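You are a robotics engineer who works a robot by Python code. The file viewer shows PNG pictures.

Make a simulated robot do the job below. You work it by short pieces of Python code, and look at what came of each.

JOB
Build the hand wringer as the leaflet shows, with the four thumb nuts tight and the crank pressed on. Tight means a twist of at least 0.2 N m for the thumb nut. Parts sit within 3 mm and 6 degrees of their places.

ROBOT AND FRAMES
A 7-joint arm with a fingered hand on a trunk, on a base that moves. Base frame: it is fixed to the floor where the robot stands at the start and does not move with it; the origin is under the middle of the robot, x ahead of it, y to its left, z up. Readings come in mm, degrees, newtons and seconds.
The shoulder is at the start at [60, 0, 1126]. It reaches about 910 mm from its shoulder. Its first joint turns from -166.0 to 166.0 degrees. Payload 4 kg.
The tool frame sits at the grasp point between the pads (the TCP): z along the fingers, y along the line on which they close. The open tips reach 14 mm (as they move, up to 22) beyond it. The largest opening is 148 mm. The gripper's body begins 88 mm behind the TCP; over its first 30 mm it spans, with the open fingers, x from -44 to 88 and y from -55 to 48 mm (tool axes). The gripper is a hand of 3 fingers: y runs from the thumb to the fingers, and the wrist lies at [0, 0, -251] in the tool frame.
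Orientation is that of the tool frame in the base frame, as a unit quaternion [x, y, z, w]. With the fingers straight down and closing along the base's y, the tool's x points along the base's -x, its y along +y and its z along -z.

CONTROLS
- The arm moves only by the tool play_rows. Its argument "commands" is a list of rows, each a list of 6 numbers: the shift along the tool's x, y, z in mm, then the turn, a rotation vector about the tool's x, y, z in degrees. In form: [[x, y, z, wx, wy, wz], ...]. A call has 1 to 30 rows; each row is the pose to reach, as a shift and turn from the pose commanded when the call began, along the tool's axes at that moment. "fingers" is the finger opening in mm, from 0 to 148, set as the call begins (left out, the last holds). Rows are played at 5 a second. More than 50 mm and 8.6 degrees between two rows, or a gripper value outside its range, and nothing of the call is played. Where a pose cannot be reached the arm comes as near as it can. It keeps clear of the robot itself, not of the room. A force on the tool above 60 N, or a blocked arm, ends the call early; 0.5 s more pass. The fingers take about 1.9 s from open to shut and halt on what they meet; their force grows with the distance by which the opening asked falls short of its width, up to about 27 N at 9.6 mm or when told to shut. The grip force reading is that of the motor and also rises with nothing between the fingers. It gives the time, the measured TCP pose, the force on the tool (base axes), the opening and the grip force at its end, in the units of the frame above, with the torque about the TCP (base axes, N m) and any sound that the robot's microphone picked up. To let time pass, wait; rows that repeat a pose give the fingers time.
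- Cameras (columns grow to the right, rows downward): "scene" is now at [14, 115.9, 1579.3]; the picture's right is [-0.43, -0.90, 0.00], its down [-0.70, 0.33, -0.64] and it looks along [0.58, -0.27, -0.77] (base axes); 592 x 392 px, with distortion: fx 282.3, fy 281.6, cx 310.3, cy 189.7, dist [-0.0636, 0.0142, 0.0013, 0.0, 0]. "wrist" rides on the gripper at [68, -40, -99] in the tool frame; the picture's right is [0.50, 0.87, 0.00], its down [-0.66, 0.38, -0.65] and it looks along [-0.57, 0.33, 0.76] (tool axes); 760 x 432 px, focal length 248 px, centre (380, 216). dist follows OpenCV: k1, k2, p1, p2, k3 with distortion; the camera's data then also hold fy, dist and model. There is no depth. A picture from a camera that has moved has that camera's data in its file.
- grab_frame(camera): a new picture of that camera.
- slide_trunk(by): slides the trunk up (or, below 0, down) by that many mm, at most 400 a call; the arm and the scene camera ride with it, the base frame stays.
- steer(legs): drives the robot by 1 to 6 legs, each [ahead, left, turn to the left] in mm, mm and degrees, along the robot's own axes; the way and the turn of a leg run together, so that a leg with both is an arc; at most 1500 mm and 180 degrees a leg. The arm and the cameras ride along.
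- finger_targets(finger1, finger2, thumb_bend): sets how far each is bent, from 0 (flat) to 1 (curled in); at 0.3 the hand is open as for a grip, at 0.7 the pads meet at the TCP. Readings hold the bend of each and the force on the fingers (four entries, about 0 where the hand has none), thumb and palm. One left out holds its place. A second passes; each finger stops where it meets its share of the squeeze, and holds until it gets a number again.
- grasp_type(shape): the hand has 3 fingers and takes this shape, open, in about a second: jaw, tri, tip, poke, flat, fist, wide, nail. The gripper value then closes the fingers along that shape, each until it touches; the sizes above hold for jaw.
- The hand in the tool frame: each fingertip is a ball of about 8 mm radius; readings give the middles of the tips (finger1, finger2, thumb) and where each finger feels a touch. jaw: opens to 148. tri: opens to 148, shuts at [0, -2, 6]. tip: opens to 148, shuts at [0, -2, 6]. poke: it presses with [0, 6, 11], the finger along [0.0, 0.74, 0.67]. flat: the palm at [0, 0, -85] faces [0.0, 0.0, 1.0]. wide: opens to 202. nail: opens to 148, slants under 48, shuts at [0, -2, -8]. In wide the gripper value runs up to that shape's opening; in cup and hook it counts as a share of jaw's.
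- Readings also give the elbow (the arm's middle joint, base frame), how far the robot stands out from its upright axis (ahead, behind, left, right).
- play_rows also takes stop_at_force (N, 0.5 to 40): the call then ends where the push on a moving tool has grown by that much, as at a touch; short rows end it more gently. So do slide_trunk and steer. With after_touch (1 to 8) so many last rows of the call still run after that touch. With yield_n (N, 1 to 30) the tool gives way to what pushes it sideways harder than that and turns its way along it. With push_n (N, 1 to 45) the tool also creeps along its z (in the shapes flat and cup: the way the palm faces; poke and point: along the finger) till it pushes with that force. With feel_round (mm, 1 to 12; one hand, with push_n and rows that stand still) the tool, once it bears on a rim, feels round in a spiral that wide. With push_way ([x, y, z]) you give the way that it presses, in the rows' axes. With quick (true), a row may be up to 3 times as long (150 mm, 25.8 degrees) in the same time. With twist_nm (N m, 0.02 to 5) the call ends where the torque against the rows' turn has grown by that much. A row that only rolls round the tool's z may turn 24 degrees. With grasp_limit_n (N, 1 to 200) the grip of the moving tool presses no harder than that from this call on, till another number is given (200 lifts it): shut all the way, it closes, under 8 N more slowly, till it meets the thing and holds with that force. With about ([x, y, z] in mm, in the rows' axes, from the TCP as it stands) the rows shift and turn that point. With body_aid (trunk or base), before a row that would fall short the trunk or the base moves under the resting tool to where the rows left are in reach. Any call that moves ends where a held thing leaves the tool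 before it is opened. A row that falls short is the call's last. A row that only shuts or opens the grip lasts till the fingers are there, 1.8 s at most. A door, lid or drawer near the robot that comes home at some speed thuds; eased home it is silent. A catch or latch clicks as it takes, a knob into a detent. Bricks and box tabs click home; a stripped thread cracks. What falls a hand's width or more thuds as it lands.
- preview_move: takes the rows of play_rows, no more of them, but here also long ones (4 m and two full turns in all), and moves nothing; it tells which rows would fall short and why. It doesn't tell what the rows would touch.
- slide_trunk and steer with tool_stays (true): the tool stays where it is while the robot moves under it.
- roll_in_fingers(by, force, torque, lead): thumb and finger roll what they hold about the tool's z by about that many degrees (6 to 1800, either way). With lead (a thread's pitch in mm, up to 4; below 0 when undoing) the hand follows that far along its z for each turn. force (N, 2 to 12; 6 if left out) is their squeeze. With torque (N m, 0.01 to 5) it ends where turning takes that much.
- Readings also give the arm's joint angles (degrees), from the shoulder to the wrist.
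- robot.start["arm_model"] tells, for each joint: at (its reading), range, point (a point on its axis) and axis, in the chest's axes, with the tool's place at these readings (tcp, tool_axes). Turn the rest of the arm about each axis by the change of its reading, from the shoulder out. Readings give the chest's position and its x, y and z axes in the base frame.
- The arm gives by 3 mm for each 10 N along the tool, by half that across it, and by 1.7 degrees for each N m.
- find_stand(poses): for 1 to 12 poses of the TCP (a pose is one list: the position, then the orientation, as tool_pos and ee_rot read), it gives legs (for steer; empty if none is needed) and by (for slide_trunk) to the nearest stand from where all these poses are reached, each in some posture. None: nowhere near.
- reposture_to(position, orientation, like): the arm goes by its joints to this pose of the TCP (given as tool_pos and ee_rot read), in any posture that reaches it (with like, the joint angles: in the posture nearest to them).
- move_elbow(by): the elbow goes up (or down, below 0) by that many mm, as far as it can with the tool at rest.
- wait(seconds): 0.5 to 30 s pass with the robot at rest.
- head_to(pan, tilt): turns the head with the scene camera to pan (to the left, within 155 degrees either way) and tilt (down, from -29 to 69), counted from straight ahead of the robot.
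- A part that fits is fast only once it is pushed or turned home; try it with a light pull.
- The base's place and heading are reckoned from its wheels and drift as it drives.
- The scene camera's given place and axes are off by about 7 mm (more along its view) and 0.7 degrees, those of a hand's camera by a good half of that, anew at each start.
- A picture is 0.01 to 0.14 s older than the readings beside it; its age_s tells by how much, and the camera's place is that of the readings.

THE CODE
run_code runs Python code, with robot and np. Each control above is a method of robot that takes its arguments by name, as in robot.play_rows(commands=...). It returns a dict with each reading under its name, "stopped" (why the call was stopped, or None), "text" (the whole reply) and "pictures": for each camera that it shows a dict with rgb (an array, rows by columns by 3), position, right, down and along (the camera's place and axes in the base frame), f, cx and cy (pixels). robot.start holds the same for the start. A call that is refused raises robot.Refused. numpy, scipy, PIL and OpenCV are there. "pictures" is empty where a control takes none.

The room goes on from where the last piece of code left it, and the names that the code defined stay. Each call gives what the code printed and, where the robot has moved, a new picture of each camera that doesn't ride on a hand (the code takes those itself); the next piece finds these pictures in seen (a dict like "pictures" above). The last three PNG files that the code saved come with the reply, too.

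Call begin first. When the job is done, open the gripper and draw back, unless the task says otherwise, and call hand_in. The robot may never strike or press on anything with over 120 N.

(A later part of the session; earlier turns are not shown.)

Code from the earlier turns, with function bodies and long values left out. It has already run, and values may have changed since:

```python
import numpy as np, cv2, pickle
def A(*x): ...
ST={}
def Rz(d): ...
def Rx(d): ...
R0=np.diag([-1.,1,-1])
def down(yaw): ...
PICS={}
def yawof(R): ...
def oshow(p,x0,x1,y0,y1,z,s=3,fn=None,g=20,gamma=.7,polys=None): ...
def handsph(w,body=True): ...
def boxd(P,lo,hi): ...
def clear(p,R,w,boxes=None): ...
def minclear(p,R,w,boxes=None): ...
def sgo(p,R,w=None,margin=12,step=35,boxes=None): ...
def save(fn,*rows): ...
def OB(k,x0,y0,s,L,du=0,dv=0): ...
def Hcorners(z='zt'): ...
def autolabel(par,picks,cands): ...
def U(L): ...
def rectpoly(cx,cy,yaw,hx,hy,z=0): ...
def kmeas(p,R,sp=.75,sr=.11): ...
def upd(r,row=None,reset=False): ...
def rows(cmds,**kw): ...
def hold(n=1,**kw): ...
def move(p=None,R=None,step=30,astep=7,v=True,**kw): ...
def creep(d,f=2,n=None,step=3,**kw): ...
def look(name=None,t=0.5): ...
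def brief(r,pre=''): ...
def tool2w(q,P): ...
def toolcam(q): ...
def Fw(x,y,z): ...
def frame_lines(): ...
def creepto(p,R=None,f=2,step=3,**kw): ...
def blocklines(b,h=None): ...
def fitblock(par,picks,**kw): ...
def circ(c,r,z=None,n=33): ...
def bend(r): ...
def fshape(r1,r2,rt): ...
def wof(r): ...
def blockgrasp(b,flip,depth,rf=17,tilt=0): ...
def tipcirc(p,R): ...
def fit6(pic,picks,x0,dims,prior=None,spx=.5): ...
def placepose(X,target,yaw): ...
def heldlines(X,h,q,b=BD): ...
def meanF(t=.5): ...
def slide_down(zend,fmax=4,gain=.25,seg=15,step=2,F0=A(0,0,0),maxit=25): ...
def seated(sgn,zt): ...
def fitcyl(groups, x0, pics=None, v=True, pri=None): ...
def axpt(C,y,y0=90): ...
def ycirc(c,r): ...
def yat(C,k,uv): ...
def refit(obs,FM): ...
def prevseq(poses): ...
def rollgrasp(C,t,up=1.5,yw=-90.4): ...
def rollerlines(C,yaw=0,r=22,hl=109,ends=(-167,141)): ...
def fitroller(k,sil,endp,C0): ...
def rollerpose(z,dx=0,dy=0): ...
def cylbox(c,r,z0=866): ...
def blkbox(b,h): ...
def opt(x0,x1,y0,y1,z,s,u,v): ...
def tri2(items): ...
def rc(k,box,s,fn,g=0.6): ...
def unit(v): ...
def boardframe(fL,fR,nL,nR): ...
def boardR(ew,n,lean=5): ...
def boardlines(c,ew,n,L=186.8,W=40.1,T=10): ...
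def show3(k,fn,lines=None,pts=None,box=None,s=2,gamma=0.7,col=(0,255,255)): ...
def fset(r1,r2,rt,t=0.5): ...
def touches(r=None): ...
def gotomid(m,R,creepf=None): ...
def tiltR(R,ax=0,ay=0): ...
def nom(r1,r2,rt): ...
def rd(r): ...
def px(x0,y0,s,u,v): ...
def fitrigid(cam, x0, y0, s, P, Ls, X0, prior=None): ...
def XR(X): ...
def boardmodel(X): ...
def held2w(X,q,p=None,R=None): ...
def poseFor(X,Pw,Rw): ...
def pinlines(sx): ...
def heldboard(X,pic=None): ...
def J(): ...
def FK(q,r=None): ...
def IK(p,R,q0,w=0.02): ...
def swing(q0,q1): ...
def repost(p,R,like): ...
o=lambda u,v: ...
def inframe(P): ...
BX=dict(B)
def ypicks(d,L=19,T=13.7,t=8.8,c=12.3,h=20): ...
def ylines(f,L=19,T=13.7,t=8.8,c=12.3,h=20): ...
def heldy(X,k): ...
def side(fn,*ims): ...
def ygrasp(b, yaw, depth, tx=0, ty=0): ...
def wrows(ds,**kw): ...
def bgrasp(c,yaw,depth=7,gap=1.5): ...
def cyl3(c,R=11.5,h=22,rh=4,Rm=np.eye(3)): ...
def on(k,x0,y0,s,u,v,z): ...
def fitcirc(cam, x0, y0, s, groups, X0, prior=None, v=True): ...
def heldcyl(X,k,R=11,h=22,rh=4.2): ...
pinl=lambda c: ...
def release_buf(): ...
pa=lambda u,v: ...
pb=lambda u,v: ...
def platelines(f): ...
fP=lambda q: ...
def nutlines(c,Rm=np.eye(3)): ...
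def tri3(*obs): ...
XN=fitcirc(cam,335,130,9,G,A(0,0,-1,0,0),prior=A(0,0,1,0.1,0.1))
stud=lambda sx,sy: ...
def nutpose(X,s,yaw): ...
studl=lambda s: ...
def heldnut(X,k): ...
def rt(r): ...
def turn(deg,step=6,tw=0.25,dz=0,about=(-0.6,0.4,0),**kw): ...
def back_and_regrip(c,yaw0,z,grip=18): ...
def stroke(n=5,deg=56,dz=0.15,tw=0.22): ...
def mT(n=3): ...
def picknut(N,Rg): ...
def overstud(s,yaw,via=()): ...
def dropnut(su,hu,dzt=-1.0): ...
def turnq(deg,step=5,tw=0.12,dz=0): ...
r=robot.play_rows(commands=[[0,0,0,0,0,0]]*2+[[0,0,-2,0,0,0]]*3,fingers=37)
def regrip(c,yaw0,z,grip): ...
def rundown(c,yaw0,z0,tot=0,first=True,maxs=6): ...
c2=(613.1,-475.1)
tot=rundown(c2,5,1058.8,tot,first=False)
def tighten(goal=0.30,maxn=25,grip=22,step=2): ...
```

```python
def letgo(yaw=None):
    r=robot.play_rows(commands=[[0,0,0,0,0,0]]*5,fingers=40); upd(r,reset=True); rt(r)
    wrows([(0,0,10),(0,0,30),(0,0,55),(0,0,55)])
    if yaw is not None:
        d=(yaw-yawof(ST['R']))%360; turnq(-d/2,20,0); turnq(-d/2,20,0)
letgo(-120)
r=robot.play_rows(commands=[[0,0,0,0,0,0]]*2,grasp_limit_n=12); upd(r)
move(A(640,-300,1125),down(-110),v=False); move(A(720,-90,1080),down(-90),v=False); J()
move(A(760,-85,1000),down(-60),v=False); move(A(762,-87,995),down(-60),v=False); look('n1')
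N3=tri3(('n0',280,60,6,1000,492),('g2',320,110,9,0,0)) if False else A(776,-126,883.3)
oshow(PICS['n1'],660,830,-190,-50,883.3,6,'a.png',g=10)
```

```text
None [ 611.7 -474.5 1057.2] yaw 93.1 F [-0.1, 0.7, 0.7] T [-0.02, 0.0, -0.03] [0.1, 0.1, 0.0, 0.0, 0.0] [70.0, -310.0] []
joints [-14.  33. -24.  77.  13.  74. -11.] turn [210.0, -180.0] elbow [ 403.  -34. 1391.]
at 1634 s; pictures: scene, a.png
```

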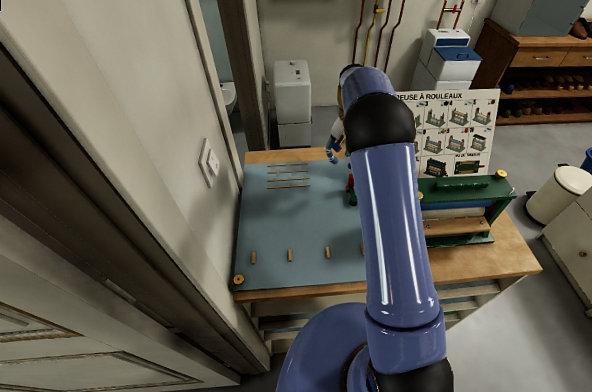

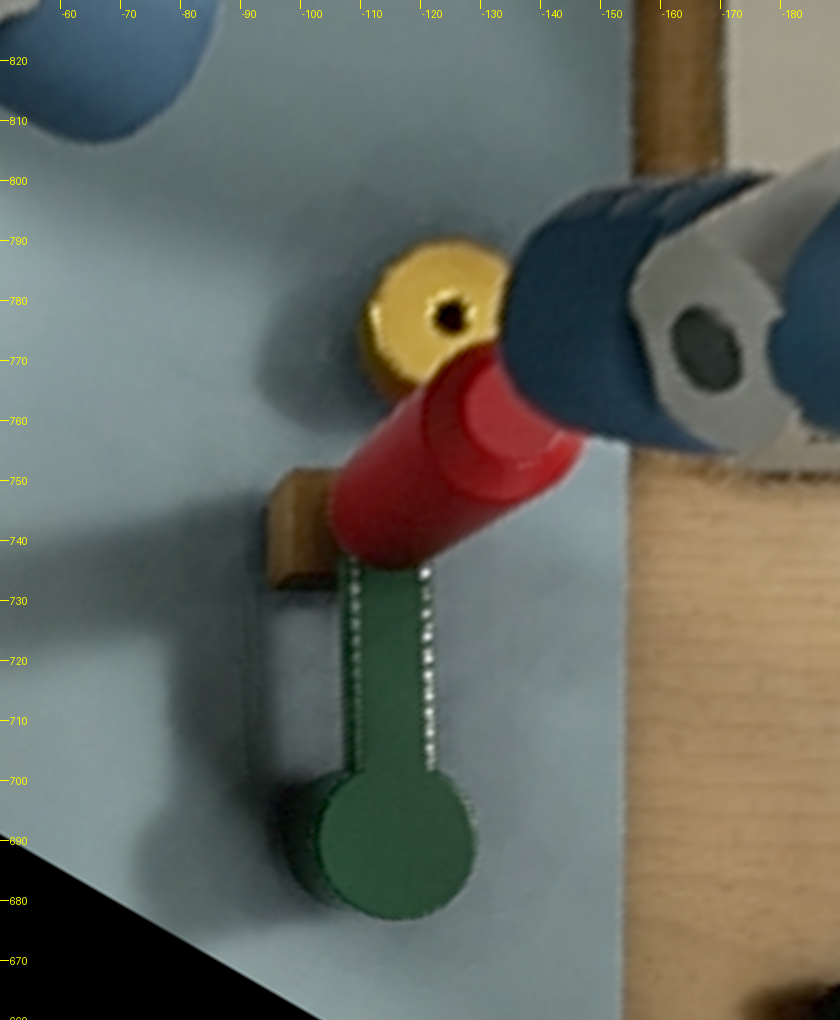

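```python
N3=on if False else A(777.2,-125.1,883.3); Rg=down(-171.5)
BX['handle']=cylbox(A(743,-111.5,945),10)
bb={k:v for k,v in BX.items() if k!='table'}
for h in (0,20,40,60,90): print(h,minclear(A(N3[0],N3[1],884.6+h),Rg,38,bb))
r=robot.play_rows(commands=[[0,0,0,0,0,0]]*3,fingers=37); upd(r)
sgo(A(765,-90,1010),Rg,38,boxes=bb); sgo(N3+A(0,0,85),Rg,38,boxes=bb,margin=8); J()
creepto(N3+A(0,0,38),Rg,3,4); rd(ST['r']); look('n1')
show3('n1','a.png',nutlines(N3),None,box=(300,80,480,260),s=5.5,gamma=0.7,col=(255,0,255))
```

```text
0 (12.2, 'handle')
20 (12.2, 'handle')
40 (12.2, 'handle')
60 (12.2, 'handle')
90 (23.2, 'handle')
joints [-13.  53. -37.  67.  31.  70.  59.] turn [120.0, -270.0] elbow [ 480.  -22. 1304.]
None [ 778.  -126.1  920.2] [[23.1, 12.7, 5.3], [-22.9, 14.2, 5.2], [-0.2, -26.9, 4.9]] [0.1, 0.0, 0.1, 0.1, 0.0, 0.0] [0.2, 0.1, 0.4]
[]
at 1643 s; pictures: scene, a.png
```

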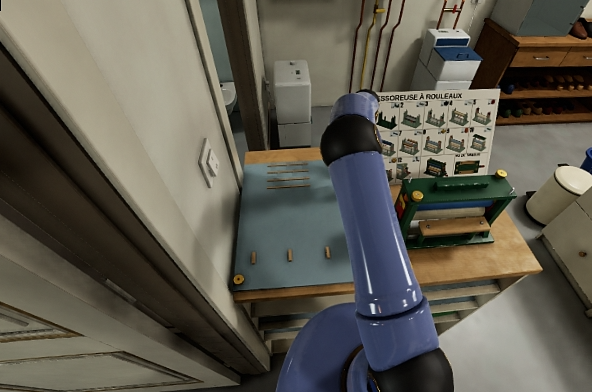

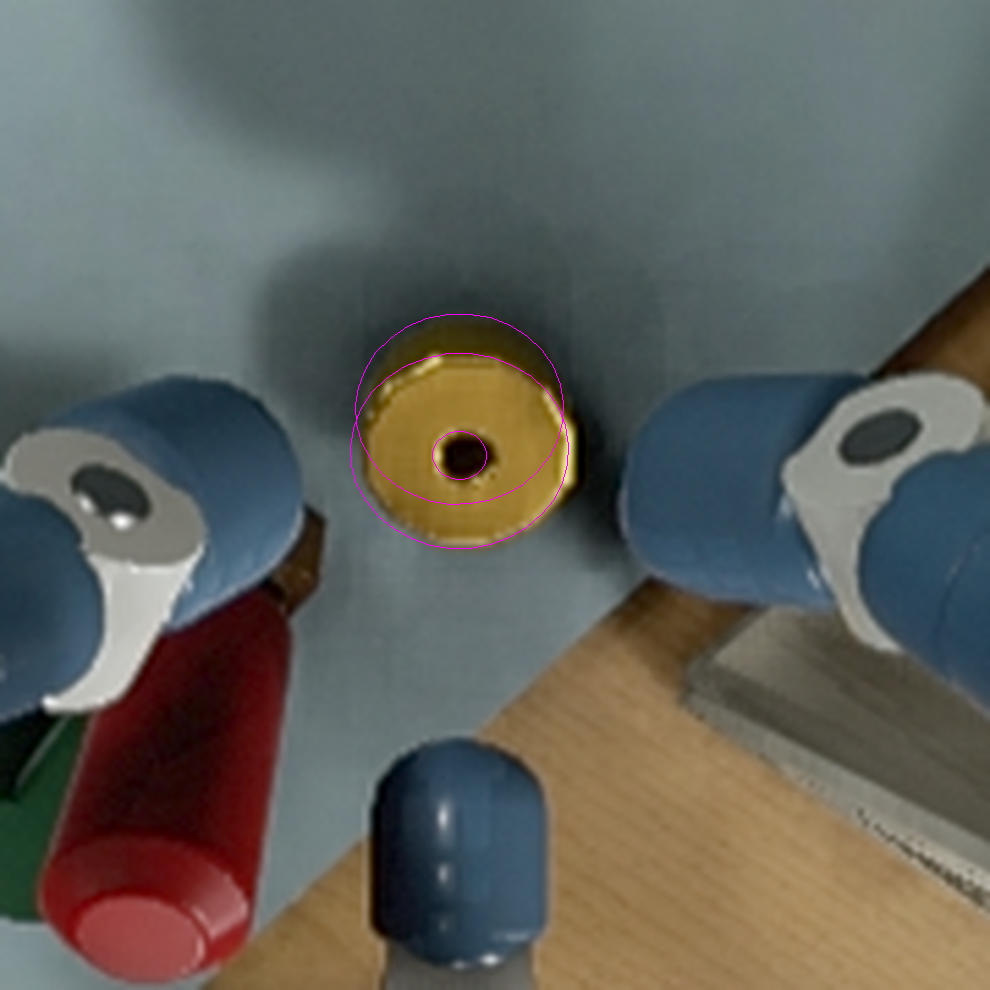

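```python
N3=on('n1',300,80,5.5,466,456,883.3); print(N3)
picknut(N3,Rg)
creep([0,0,85],3,step=5); rd(ST['r'])
move(A(730,-80,1040),down(-130),step=25,v=False)
move(A(660,-130,1115),down(-50),step=25,v=False)
S3_=stud(1,1)
pN,RN=overstud(S3_,35,[A(630,-200,1120)])
```

```text
[ 777.67 -125.7   883.3 ]
None [ 778.4 -125.2  884.2] [[23.1, 12.7, 5.3], [-22.9, 14.2, 5.2], [-0.2, -26.9, 4.9]] [0.0, 0.0, 0.1, 0.1, 0.1, 0.0] [-0.4, -0.1, 0.9]
[]
None [ 778.4 -125.3  884. ] [[15.9, 9.0, 4.7], [-14.7, 9.7, 5.0], [0.1, -18.3, 5.2]] [9.4, 9.2, 0.0, 0.0, 9.6, 0.0] [-0.9, 0.5, 0.6]
['touch: [[11.2, 5.2, 5.1], [-10.8, 6.2, 4.8], [-0.3, -12.1, 5.0]]']
None [ 778.1 -125.2  893.3] [[15.9, 9.0, 4.7], [-14.7, 9.7, 5.0], [0.1, -18.3, 5.2]] [9.5, 9.3, 0.0, 0.1, 9.7, 0.1] [0.1, 0.5, -0.7]
['touch: [[11.2, 6.9, 4.1], [-10.8, 5.7, 4.8], [-0.5, -12.2, 5.6]]']
None [ 778.7 -126.7  979.7] [[15.9, 9.0, 4.7], [-14.7, 9.7, 5.0], [0.5, -16.6, 4.5]] [9.7, 9.1, 0.0, 0.1, 10.5, 0.0] [0.4, 0.5, -0.8]
['touch: [[10.6, 5.3, 5.1], [-11.3, 5.9, 4.6], [0.3, -12.2, 5.0]]']
joints [  12.   17.  -11.   92.    4.   72. -148.] turn [360.0, -30.0] elbow [ 325. -106. 1436.]
[ 0.18 -0.43 20.84] [ 0.67 -1.63 20.4 ]
at 1664 s; pictures: scene, a.png
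```

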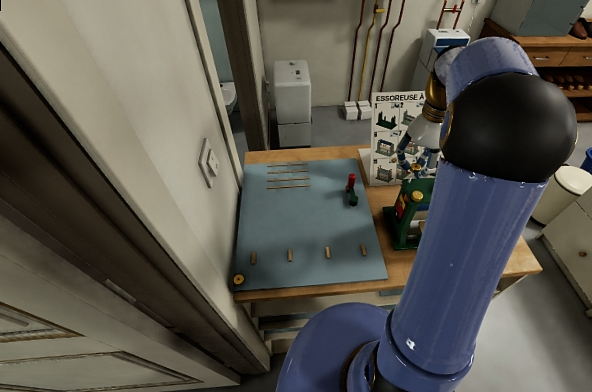

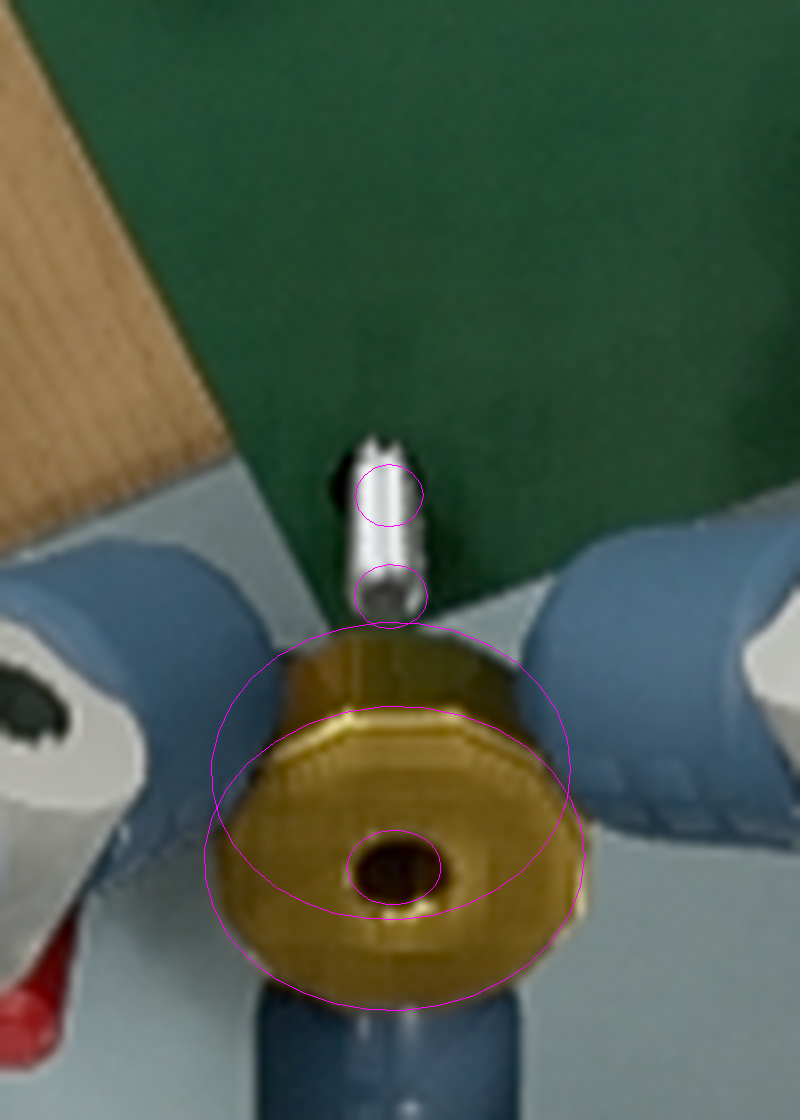

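```python
c3=dropnut((386,595),(399,870))
assert ST['p'][2]<1061.5
c3=((c3[0]+S3_[0]+ST['p'][0])/3,(c3[1]+S3_[1]+ST['p'][1])/3); print(c3)
tot=rundown(c3,35,1059.0)
look('g4'); show3('g4','a.png',None,None,box=(335,110,435,230),s=7,gamma=0.7)
```

```text
[ 618.04 -225.81 1058.8 ] [ 617.58 -225.27 1095.64] [ 0.46 -0.54 -0.  ]
[ 0.46 -1.21  6.74] [ 0.17 -1.73  7.7 ]
stopped in row 13: the force on the tool changed by as much as was asked; the commanded pose now lies on the row's line, as far along as the tool got [ 618.2 -226.5 1071.7] [[15.9, 9.0, 4.7], [-14.7, 9.7, 5.0], [0.5, -16.6, 4.5]] [8.8, 10.4, 0.0, 0.0, 9.6, 0.0] [1.7, 2.1, -1.1]
['touch: [[10.9, 5.7, 5.2], [-11.3, 6.1, 5.1], [0.1, -12.1, 5.1]]']
[ 0.42 -0.95 -4.07] [ 0.67 -0.63 -4.4 ] [0.03, -0.07, -0.01]
Traceback (most recent call last):
  File "code217", line 2, in <module>
    assert ST['p'][2]<1061.5
           ^^^^^^^^^^^^^^^^^
AssertionError
at 1668 s; pictures: scene
```

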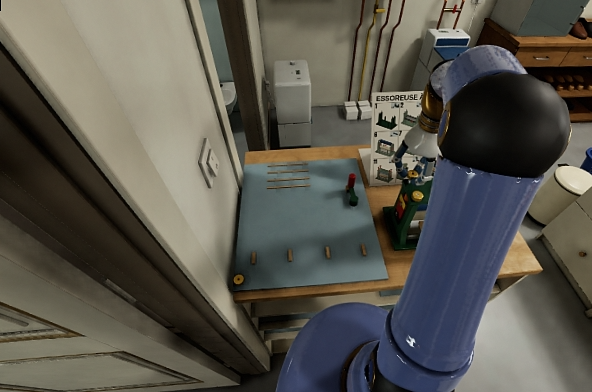

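```python
wrows([(0.4,0.6,0)]*2); rd(ST['r'])
wrows([(0,0,-1.0*i) for i in range(1,18)],stop_at_force=3); rd(ST['r'])
assert ST['p'][2]<1061.5
c3=(618.2,-225.8)
tot=rundown(c3,35,1059.0)
look('g4'); show3('g4','a.png',None,None,box=(335,110,435,230),s=7,gamma=0.7)
```

```text
None [ 618.  -226.3 1071.3] [[15.9, 9.0, 4.7], [-14.7, 9.7, 5.0], [-0.1, -17.6, 4.7]] [8.7, 10.1, 0.1, 0.0, 10.2, 0.0] [2.5, 0.9, 0.1]
['touch: [[10.9, 5.7, 5.0], [-11.4, 6.1, 5.4], [0.5, -12.3, 5.3]]']
stopped in row 14: the force on the tool changed by as much as was asked; the commanded pose now lies on the row's line, as far along as the tool got [ 617.5 -224.8 1059.2] [[15.9, 9.0, 4.7], [-15.8, 9.3, 4.5], [-0.1, -17.6, 4.7]] [7.7, 8.3, 0.0, 0.1, 8.4, 0.0] [1.8, 0.2, -2.1]
['touch: [[10.6, 6.3, 4.7], [-11.0, 5.4, 5.9], [0.1, -11.8, 4.7]]']
total 285
None [ 617.2 -224.5 1058.9] yaw -250.0 F [0.1, 0.7, -3.0] T [0.0, 0.02, 0.02] [9.9, 9.3, 0.0, 0.0, 10.1] [80.0, -310.0] []
None [ 618.1 -225.1 1058.6] yaw 35.2 F [-1.1, -0.2, -0.4] T [-0.01, -0.01, 0.0] [8.8, 10.1, 0.1, 0.1, 9.2] [360.0, -30.0] []
total 570
None [ 617.9 -225.6 1057.6] yaw -249.8 F [-1.0, -0.9, -0.2] T [-0.04, 0.03, 0.03] [8.6, 9.1, 0.0, 0.1, 9.3] [80.0, -310.0] []
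None [ 618.  -225.1 1056.6] yaw 34.9 F [-0.6, 2.9, -0.1] T [0.01, 0.02, 0.03] [9.7, 10.6, 0.0, 0.0, 8.0] [360.0, -30.0] []
total 855
None [ 617.9 -226.  1057. ] yaw -249.8 F [-1.2, 0.8, -0.1] T [-0.01, 0.03, 0.04] [9.9, 9.4, 0.0, 0.1, 8.7] [80.0, -310.0] []
None [ 617.6 -226.1 1054.9] yaw 35.0 F [-0.6, -0.1, -0.7] T [-0.02, 0.0, -0.04] [16.7, 15.7, 0.0, 0.1, 16.1] [360.0, -30.0] []
total 1139
None [ 617.5 -225.8 1055.9] yaw -249.7 F [-0.4, 0.3, -0.2] T [-0.03, 0.03, 0.06] [15.0, 15.3, 0.0, 0.1, 15.6] [80.0, -310.0] []
None [ 618.4 -224.8 1057.5] yaw 34.8 F [0.2, 1.9, 0.3] T [-0.05, 0.0, 0.01] [10.7, 10.6, 0.0, 0.1, 8.9] [360.0, -30.0] []
total 1186
stopped in row 11: the torque grew by the amount asked; the commanded pose is now the measured one [ 618.5 -225.5 1055.9] yaw -11.7 F [-1.2, 0.2, 1.0] T [0.0, -0.01, 0.14] [14.4, 14.4, 0.0, 0.0, 14.4] [320.0, -70.0] []
['touch: [[12.6, 6.4, 5.1], [-10.2, 7.1, 5.3], [-0.3, -12.0, 4.8]]']
at 1780 s; pictures: scene, a.png
```

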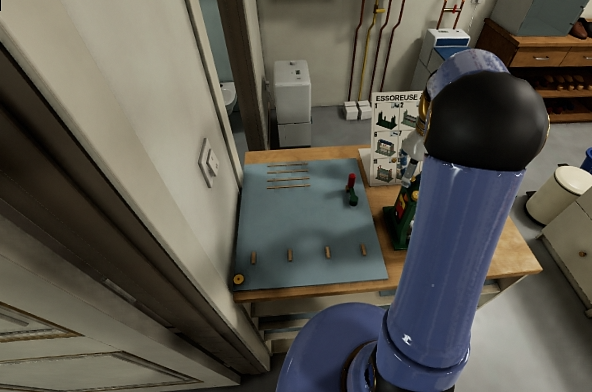

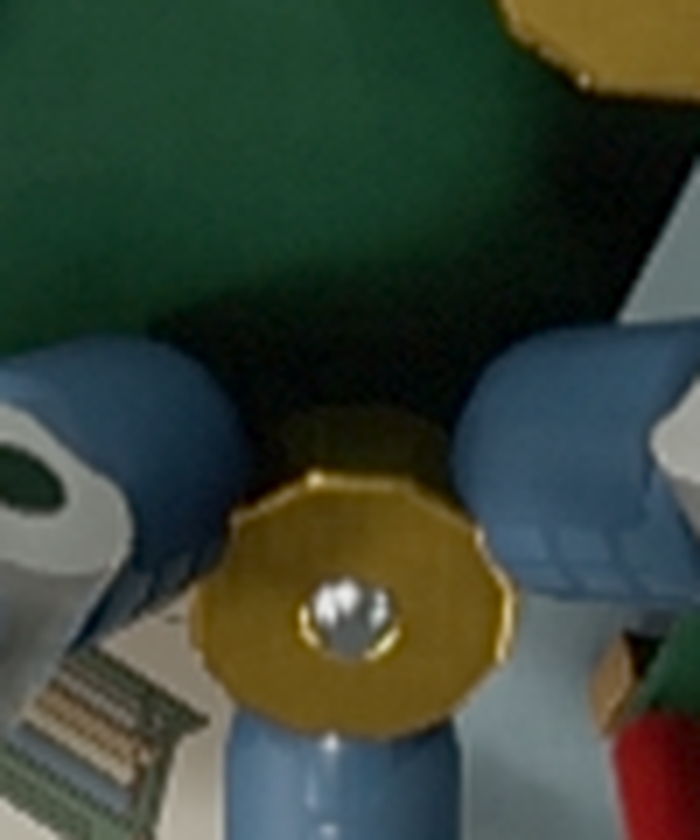

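```python
look('ga'); t=tighten(maxn=30,step=3); look('gb')
side('a.png',show3('ga',None,None,None,box=(345,150,425,230),s=8,gamma=0.7),show3('gb',None,None,None,box=(345,150,425,230),s=8,gamma=0.7))
```

```text
[(0.14, 1.2, 18.3), (0.14, 3.3, 20.0), (0.15, 1.1, 19.1), (0.16, 3.4, 20.1), (0.21, 0.6, 18.7), (0.23, 1.4, 18.7), (0.21, 3.1, 20.0), (0.23, 1.1, 19.6), (0.24, 1.2, 19.5), (0.22, 0.9, 19.8), (0.27, 2.0, 19.7), (0.27, 0.8, 19.9), (0.28, 1.2, 19.5), (0.28, 3.2, 20.4), (0.27, 0.7, 19.7), (0.29, 3.0, 18.6), (0.34, 0.6, 19.9)]
None [ 618.1 -225.2 1055.9] [[16.7, 7.9, 4.3], [-15.3, 8.5, 5.3], [0.9, -17.6, 4.5]] [19.9, 19.0, 0.0, 0.0, 20.3, 0.0] [-0.4, 0.4, 0.0]
['touch: [[10.9, 6.2, 3.5], [-11.2, 6.1, 5.0], [0.0, -12.5, 3.9]]']
at 1820 s; pictures: scene, a.png
```

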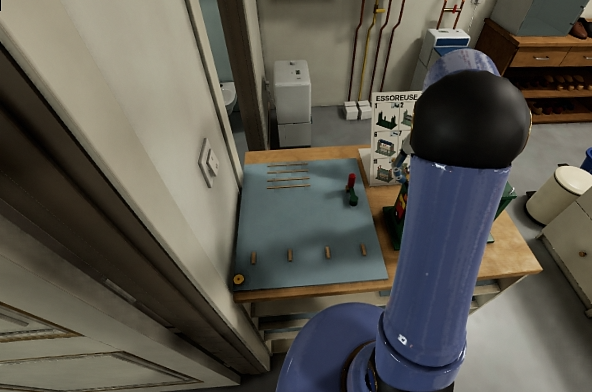

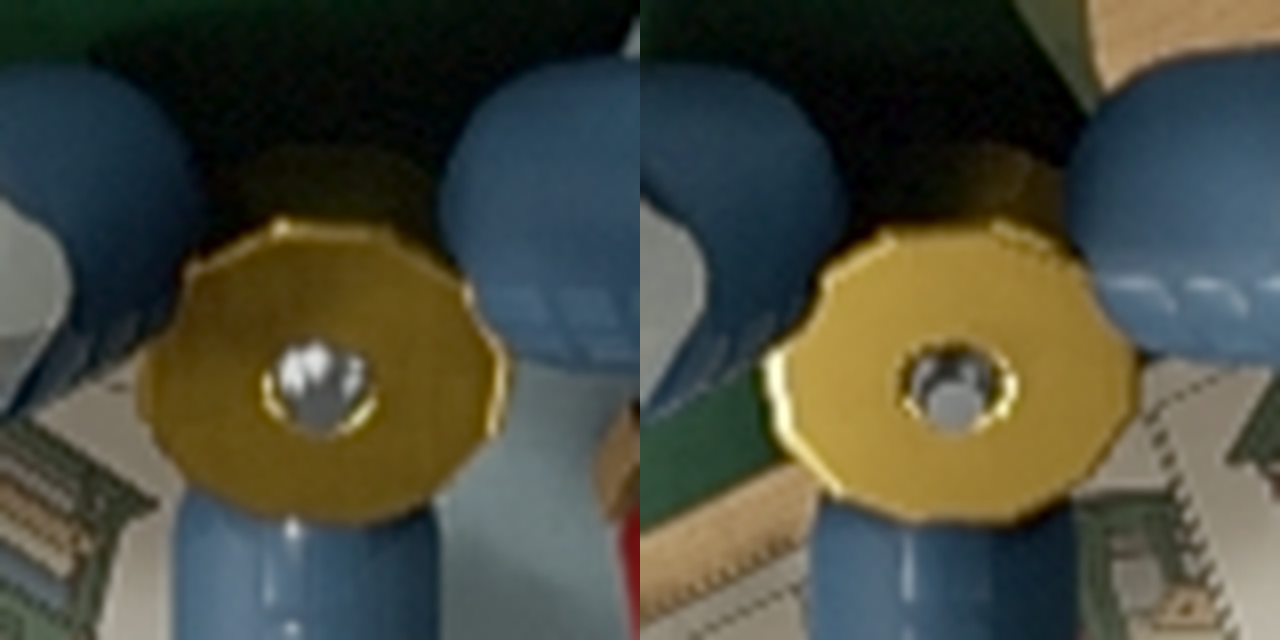

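```python
letgo()
r=robot.play_rows(commands=[[0,0,0,0,0,0]]*2,grasp_limit_n=12); upd(r)
N4=A(462,228.5,883.3)
S_=handsph(40); print(type(S_),np.array(S_).shape if not isinstance(S_,tuple) else [np.array(s).shape for s in S_])
H=np.array(S_) if not isinstance(S_,tuple) else np.c_[S_[0],S_[1]]
print(H[H[:,2]<-80])
for th in (8,10,12,14):
    for yaw in (0,-10,10):
        Rg=Rz(yaw)@Rx(th)@R0; pg=N4+A(0,0,-4)-Rg@A(0,5,6)
        c=clear(pg,Rg,40,{k:BX[k] for k in ('wall','trimN','switch')}); print(th,yaw,c,pg-251*Rg[:,2])
```

```text
None [ 618.5 -225.2 1056.1] yaw -64.0 F [0.6, 0.4, -0.2] T [0.0, 0.0, -0.02] [0.0, 0.0, 0.1, 0.0, 0.0] [270.0, -130.0] []
<class 'numpy.ndarray'> (105, 4)
[[  35.51   20.5   -88.     12.  ]
 [ -35.51   20.5   -88.     12.  ]
 [   0.    -41.    -88.     12.  ]
 [  40.      0.    -96.      9.  ]
 [  37.59   13.68  -96.      9.  ]
 [  30.64   25.71  -96.      9.  ]
 [  20.     34.64  -96.      9.  ]
 [   6.95   39.39  -96.      9.  ]
 [  -6.95   39.39  -96.      9.  ]
 [ -20.     34.64  -96.      9.  ]
 [ -30.64   25.71  -96.      9.  ]
 [ -37.59   13.68  -96.      9.  ]
 [ -40.      0.    -96.      9.  ]
 [ -37.59  -13.68  -96.      9.  ]
 [ -30.64  -25.71  -96.      9.  ]
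 [ -20.    -34.64  -96.      9.  ]
 [  -6.95  -39.39  -96.      9.  ]
 [   6.95  -39.39  -96.      9.  ]
 [  20.    -34.64  -96.      9.  ]
 [  30.64  -25.71  -96.      9.  ]
 [  37.59  -13.68  -96.      9.  ]
 [  40.      0.   -110.      9.  ]
 [  37.59   13.68 -110.      9.  ]
 [  30.64   25.71 -110.      9.  ]
 [  20.     34.64 -110.      9.  ]
 [   6.95   39.39 -110.      9.  ]
 [  -6.95   39.39 -110.      9.  ]
 [ -20.     34.64 -110.      9.  ]
 [ -30.64   25.71 -110.      9.  ]
 [ -37.59   13.68 -110.      9.  ]
 [ -40.      0.   -110.      9.  ]
 [ -37.59  -13.68 -110.      9.  ]
 [ -30.64  -25.71 -110.      9.  ]
 [ -20.    -34.64 -110.      9.  ]
 [  -6.95  -39.39 -110.      9.  ]
 [   6.95  -39.39 -110.      9.  ]
 [  20.    -34.64 -110.      9.  ]
 [  30.64  -25.71 -110.      9.  ]
 [  37.59  -13.68 -110.      9.  ]
 [  40.      0.   -128.      9.  ]
 [  37.59   13.68 -128.      9.  ]
 [  30.64   25.71 -128.      9.  ]
 [  20.     34.64 -128.      9.  ]
 [   6.95   39.39 -128.      9.  ]
 [  -6.95   39.39 -128.      9.  ]
 [ -20.     34.64 -128.      9.  ]
 [ -30.64   25.71 -128.      9.  ]
 [ -37.59   13.68 -128.      9.  ]
 [ -40.      0.   -128.      9.  ]
 [ -37.59  -13.68 -128.      9.  ]
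 [ -30.64  -25.71 -128.      9.  ]
 [ -20.    -34.64 -128.      9.  ]
 [  -6.95  -39.39 -128.      9.  ]
 [   6.95  -39.39 -128.      9.  ]
 [  20.    -34.64 -128.      9.  ]
 [  30.64  -25.71 -128.      9.  ]
 [  37.59  -13.68 -128.      9.  ]
 [   0.      0.   -150.     42.  ]
 [   0.      0.   -175.     42.  ]
 [   0.      0.   -200.     42.  ]
 [   0.      0.   -225.     42.  ]
 [   0.      0.   -251.     46.  ]
 [  77.    -45.   -110.     24.  ]]
8 0 {'wall': 1.6, 'trimN': -9.2, 'switch': 79.6} [ 462.    187.78 1133.1 ]
8 -10 {'wall': -4.4, 'trimN': -17.4, 'switch': 86.0} [ 454.93  188.4  1133.1 ]
8 10 {'wall': -4.4, 'trimN': -0.7, 'switch': 72.9} [ 469.07  188.4  1133.1 ]
10 0 {'wall': 5.3, 'trimN': -7.5, 'switch': 83.3} [ 462.    178.95 1131.53]
10 -10 {'wall': -2.7, 'trimN': -15.7, 'switch': 90.7} [ 453.4   179.7  1131.53]
10 10 {'wall': -2.7, 'trimN': 1.2, 'switch': 75.3} [ 470.6   179.7  1131.53]
12 0 {'wall': 7.3, 'trimN': -5.7, 'switch': 87.4} [ 462.    170.18 1129.64]
12 -10 {'wall': -1.0, 'trimN': -14.0, 'switch': 95.9} [ 451.87  171.06 1129.64]
12 10 {'wall': -1.0, 'trimN': 2.9, 'switch': 78.2} [ 472.13  171.06 1129.64]
14 0 {'wall': 9.1, 'trimN': -3.9, 'switch': 91.9} [ 462.    161.47 1127.46]
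14 -10 {'wall': 0.8, 'trimN': -12.2, 'switch': 101.1} [ 450.36  162.49 1127.46]
14 10 {'wall': 0.8, 'trimN': 4.6, 'switch': 81.7} [ 473.64  162.49 1127.46]
at 1824 s; pictures: scene
```

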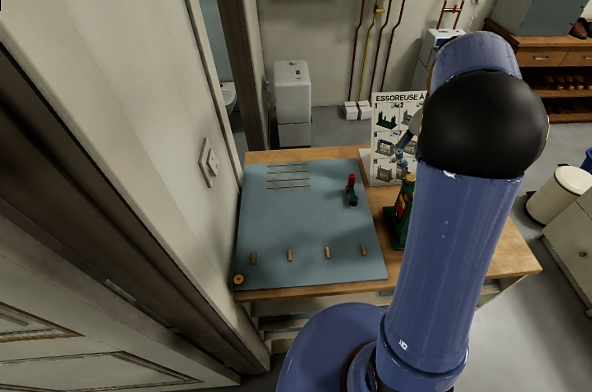

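```python
sgo(A(610,-80,1100),down(-30),40,boxes=BX)
sgo(A(530,130,980),down(20),40,boxes=BX); J(); look('w0')
sgo(A(500,165,950),Rz(75)@R0,40,boxes=BX); J(); look('w1')
wl=[[A(434,259,868),A(600,259,868)],[A(434,246,800),A(434,246,1000)],[A(434,259,800),A(434,259,1000)],[A(400,246,865),A(434,246,865)]]
show3('w0','a.png',nutlines(N4)+wl,None,box=(250,60,600,330),s=3.8,gamma=0.6,col=(255,0,255))
show3('w1','b.png',nutlines(N4)+wl,None,box=(250,60,600,330),s=3.8,gamma=0.6,col=(255,0,255))
```

```text
joints [-31.  17.   0. 118.   0.  44. -79.] turn [310.0, -150.0] elbow [ 312.    2. 1435.]
joints [ -26.   21.   13.  120.   -7.   40. -121.] turn [350.0, -100.0] elbow [ 328.    4. 1428.]
at 1830 s; pictures: scene, a.png, b.png
```

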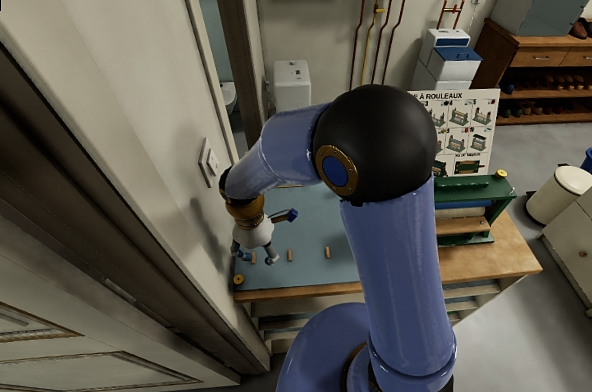

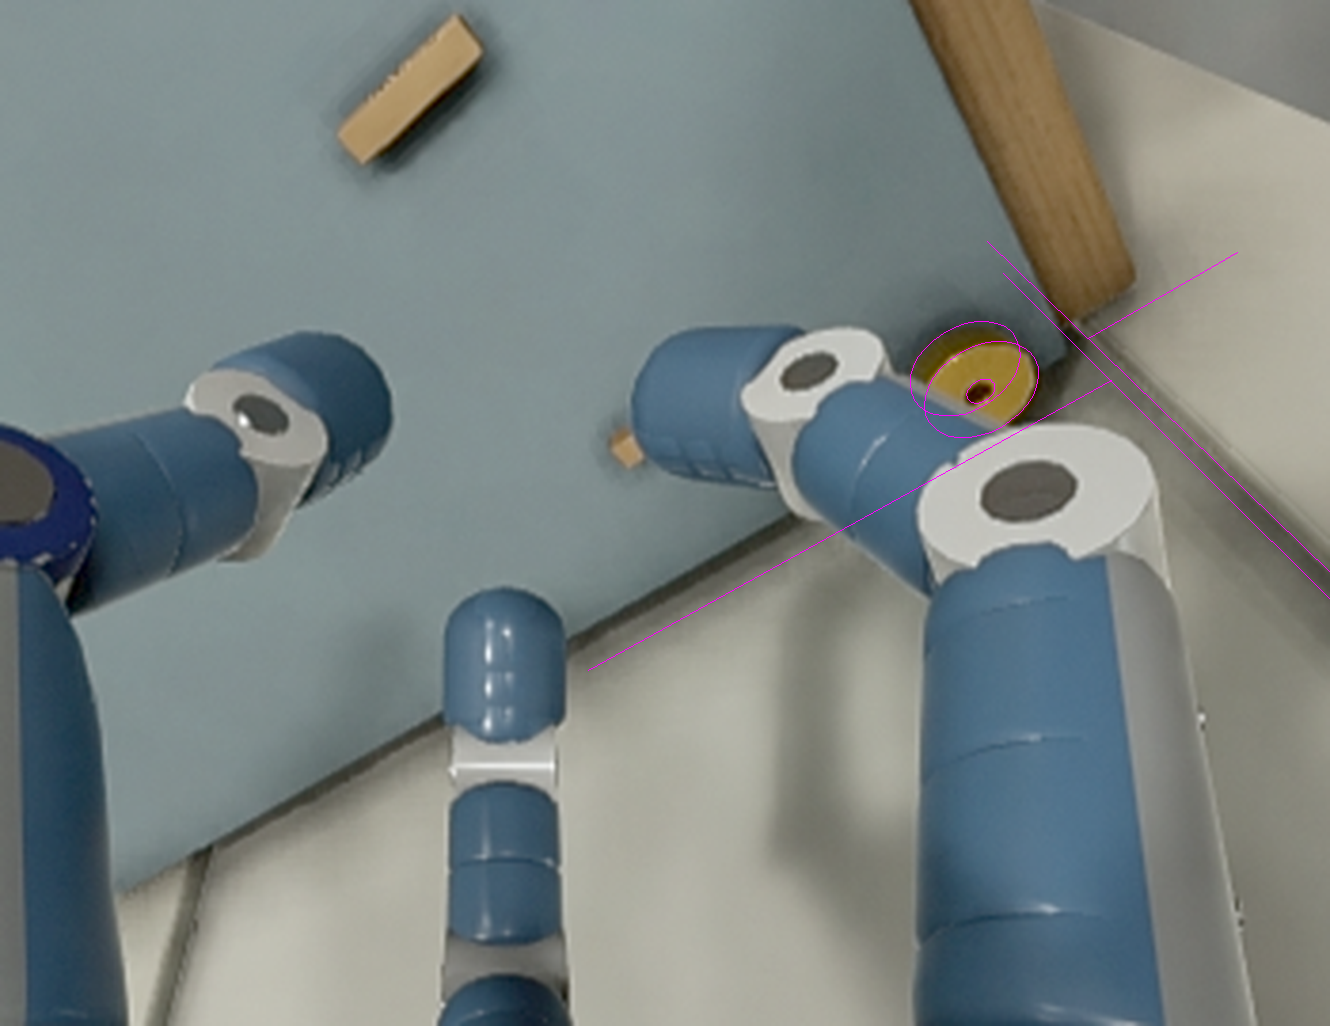

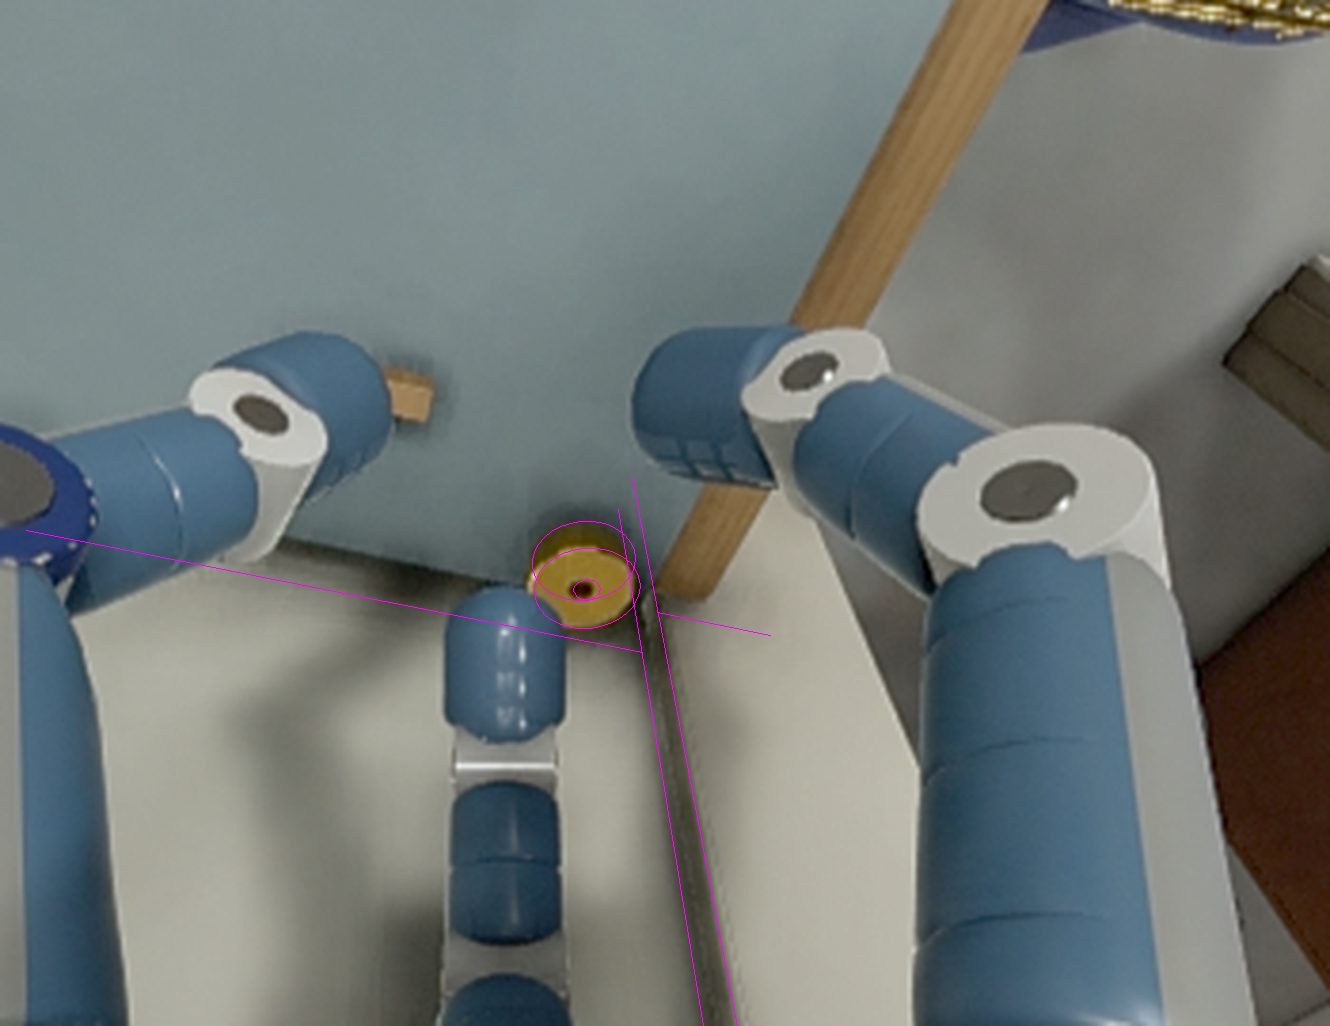

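```python
import inspect
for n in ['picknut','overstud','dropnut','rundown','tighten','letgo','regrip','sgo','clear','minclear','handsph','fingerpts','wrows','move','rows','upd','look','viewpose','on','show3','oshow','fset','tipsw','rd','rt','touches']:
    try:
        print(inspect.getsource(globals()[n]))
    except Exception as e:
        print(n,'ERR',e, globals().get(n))
print(BX)
```

```text
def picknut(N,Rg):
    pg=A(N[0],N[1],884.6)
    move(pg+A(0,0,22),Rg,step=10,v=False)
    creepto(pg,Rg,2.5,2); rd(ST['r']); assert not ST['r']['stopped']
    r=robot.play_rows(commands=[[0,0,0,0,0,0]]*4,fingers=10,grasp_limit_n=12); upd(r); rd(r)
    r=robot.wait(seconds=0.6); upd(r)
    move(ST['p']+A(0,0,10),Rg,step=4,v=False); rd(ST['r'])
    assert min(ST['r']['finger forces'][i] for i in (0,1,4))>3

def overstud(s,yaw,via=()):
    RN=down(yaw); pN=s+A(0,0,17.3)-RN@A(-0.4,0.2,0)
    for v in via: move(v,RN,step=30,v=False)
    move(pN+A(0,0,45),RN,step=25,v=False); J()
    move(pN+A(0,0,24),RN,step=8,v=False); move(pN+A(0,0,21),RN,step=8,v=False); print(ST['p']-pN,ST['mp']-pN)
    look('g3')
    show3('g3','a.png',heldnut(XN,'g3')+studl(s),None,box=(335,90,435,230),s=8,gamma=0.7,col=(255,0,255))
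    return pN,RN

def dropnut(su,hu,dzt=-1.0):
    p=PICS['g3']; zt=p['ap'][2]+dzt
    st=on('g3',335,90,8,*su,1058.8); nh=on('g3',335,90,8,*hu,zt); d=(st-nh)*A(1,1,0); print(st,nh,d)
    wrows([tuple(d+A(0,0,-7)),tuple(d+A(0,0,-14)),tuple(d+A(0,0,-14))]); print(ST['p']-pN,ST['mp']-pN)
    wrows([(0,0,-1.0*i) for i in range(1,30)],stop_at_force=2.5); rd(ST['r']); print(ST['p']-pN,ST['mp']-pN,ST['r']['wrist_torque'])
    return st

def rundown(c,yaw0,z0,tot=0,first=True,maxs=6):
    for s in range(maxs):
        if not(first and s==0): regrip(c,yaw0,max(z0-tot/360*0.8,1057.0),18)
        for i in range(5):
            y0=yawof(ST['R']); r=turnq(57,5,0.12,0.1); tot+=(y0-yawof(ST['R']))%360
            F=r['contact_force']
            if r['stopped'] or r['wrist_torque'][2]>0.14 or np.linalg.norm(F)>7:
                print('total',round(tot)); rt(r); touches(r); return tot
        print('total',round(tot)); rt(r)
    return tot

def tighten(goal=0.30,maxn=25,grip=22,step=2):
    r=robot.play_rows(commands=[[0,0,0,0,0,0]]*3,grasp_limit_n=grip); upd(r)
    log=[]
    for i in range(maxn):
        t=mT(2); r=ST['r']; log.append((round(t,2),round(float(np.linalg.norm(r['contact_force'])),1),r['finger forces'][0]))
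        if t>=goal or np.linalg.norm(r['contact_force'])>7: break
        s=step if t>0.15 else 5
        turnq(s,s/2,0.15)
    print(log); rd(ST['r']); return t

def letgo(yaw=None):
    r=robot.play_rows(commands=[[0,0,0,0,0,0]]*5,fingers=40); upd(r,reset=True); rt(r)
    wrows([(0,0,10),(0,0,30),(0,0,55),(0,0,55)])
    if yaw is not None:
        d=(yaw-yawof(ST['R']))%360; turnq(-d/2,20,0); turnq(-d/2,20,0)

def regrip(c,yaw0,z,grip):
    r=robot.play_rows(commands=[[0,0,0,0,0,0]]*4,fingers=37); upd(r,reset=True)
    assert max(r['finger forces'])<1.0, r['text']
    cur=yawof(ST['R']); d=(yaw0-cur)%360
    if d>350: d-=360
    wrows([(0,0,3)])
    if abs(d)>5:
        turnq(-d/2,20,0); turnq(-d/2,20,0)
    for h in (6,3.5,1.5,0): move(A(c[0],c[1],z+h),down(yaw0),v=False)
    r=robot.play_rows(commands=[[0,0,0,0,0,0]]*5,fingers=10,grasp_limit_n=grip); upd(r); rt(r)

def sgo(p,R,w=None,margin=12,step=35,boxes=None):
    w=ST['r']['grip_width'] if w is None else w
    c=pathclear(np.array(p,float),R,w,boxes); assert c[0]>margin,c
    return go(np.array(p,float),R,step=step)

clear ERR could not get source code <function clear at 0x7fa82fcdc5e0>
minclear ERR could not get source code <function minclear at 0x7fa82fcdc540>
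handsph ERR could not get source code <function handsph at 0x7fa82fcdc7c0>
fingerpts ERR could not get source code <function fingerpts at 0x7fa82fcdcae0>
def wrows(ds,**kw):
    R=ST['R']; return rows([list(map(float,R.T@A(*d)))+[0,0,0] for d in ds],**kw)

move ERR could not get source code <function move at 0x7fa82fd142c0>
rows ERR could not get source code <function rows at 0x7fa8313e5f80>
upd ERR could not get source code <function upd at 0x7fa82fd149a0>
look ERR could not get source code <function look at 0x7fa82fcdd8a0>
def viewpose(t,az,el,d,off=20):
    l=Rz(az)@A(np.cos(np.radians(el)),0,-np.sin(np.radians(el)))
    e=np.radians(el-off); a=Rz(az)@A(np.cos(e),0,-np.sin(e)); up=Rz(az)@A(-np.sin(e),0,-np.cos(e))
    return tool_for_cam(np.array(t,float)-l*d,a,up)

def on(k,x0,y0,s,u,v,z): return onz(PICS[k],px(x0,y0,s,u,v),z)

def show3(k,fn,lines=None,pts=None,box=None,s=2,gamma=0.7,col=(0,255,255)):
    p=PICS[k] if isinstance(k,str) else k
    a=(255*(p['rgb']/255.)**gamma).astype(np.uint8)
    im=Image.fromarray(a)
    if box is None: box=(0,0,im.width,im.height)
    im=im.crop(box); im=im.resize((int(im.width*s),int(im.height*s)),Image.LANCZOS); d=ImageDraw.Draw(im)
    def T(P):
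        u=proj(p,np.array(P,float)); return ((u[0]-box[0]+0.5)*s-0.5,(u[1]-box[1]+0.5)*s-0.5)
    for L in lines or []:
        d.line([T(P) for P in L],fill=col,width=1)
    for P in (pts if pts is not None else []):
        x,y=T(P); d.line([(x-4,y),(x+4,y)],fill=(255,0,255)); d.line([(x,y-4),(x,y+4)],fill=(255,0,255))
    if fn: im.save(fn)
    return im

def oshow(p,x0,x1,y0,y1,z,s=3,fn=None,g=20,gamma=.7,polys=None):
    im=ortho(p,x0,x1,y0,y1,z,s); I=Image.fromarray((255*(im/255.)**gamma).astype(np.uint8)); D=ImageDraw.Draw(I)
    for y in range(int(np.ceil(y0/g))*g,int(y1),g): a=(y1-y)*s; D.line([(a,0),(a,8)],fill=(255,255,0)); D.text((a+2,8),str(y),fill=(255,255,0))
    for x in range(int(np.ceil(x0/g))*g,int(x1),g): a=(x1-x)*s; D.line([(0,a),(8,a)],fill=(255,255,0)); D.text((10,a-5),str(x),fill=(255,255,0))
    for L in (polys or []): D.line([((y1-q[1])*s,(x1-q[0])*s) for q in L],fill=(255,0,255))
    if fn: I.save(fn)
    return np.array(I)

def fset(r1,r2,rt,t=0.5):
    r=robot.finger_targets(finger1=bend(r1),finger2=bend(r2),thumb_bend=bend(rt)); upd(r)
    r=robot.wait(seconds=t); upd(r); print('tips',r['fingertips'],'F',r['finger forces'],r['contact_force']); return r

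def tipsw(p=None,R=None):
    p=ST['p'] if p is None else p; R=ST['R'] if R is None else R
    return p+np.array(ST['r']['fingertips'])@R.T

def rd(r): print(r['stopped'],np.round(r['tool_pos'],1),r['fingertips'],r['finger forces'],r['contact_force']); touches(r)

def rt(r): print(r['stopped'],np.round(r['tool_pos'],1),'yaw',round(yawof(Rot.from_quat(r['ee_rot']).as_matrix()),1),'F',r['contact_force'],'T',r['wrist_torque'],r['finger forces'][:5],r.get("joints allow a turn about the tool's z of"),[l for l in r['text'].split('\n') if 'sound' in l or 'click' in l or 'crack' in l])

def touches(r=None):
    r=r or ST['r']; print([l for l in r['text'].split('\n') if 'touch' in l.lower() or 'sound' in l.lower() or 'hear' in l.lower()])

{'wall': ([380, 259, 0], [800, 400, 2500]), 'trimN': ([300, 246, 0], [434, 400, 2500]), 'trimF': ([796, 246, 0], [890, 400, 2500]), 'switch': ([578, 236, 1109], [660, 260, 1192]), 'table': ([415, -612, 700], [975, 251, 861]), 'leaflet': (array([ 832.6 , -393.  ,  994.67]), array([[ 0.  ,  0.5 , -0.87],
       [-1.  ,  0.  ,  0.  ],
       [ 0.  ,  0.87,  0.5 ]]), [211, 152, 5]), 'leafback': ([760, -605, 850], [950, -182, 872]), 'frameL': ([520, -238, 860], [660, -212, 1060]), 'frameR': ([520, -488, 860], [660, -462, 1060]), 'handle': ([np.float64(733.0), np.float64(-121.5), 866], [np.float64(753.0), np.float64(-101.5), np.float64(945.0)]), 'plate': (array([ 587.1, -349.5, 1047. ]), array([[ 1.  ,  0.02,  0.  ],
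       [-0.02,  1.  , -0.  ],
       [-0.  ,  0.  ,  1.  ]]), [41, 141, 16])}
at 1830 s; pictures: none, as the robot has not moved
```

```python
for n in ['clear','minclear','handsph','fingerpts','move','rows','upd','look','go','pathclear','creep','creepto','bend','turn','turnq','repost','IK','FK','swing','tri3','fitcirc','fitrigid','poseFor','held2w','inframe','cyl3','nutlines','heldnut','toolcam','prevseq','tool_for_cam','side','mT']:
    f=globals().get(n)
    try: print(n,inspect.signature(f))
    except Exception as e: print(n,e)
print(ST['r']['text'])
print(ST['p'],ST['R'])
show3('w0','a.png',None,None,None,s=2,gamma=0.7)
show3('w1','b.png',None,None,None,s=2,gamma=0.7)
print(XN,N4)
print(handsph(ST['p'],ST['R'],40) if True else 0)
```

```text
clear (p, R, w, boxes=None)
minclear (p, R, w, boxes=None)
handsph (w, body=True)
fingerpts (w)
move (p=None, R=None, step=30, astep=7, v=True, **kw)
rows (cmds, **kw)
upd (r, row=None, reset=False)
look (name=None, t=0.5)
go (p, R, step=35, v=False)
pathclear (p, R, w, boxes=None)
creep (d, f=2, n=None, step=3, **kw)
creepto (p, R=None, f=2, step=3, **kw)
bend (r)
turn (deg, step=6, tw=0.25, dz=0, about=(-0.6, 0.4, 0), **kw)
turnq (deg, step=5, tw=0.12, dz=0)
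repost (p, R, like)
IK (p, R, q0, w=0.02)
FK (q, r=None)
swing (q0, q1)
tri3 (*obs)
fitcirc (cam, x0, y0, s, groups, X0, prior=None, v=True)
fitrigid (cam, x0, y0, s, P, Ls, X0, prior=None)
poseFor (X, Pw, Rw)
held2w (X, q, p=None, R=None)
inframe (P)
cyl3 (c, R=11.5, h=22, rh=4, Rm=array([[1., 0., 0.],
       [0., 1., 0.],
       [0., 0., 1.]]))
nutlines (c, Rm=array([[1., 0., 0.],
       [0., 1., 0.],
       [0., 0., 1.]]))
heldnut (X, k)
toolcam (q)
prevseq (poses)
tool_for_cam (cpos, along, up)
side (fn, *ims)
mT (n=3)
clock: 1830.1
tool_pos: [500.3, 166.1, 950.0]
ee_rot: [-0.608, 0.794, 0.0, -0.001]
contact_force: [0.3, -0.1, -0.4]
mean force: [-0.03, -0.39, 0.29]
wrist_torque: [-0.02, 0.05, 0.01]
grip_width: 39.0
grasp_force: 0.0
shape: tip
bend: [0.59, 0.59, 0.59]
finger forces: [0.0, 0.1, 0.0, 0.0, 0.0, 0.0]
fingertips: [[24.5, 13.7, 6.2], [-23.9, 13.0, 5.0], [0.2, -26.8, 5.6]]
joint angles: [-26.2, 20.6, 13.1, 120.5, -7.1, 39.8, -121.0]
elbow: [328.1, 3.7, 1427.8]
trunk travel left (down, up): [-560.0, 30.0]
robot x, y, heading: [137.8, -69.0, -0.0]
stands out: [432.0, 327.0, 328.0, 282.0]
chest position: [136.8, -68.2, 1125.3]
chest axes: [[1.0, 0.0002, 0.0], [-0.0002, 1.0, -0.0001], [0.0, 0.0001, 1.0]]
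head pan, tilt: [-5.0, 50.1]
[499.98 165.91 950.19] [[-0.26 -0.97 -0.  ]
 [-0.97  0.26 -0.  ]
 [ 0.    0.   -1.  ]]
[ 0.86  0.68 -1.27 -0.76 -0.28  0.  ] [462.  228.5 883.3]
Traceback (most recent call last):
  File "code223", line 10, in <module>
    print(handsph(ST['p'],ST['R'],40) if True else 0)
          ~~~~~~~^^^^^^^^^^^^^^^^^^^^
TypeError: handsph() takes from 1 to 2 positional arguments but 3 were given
at 1830 s; pictures: a.png, b.png
```

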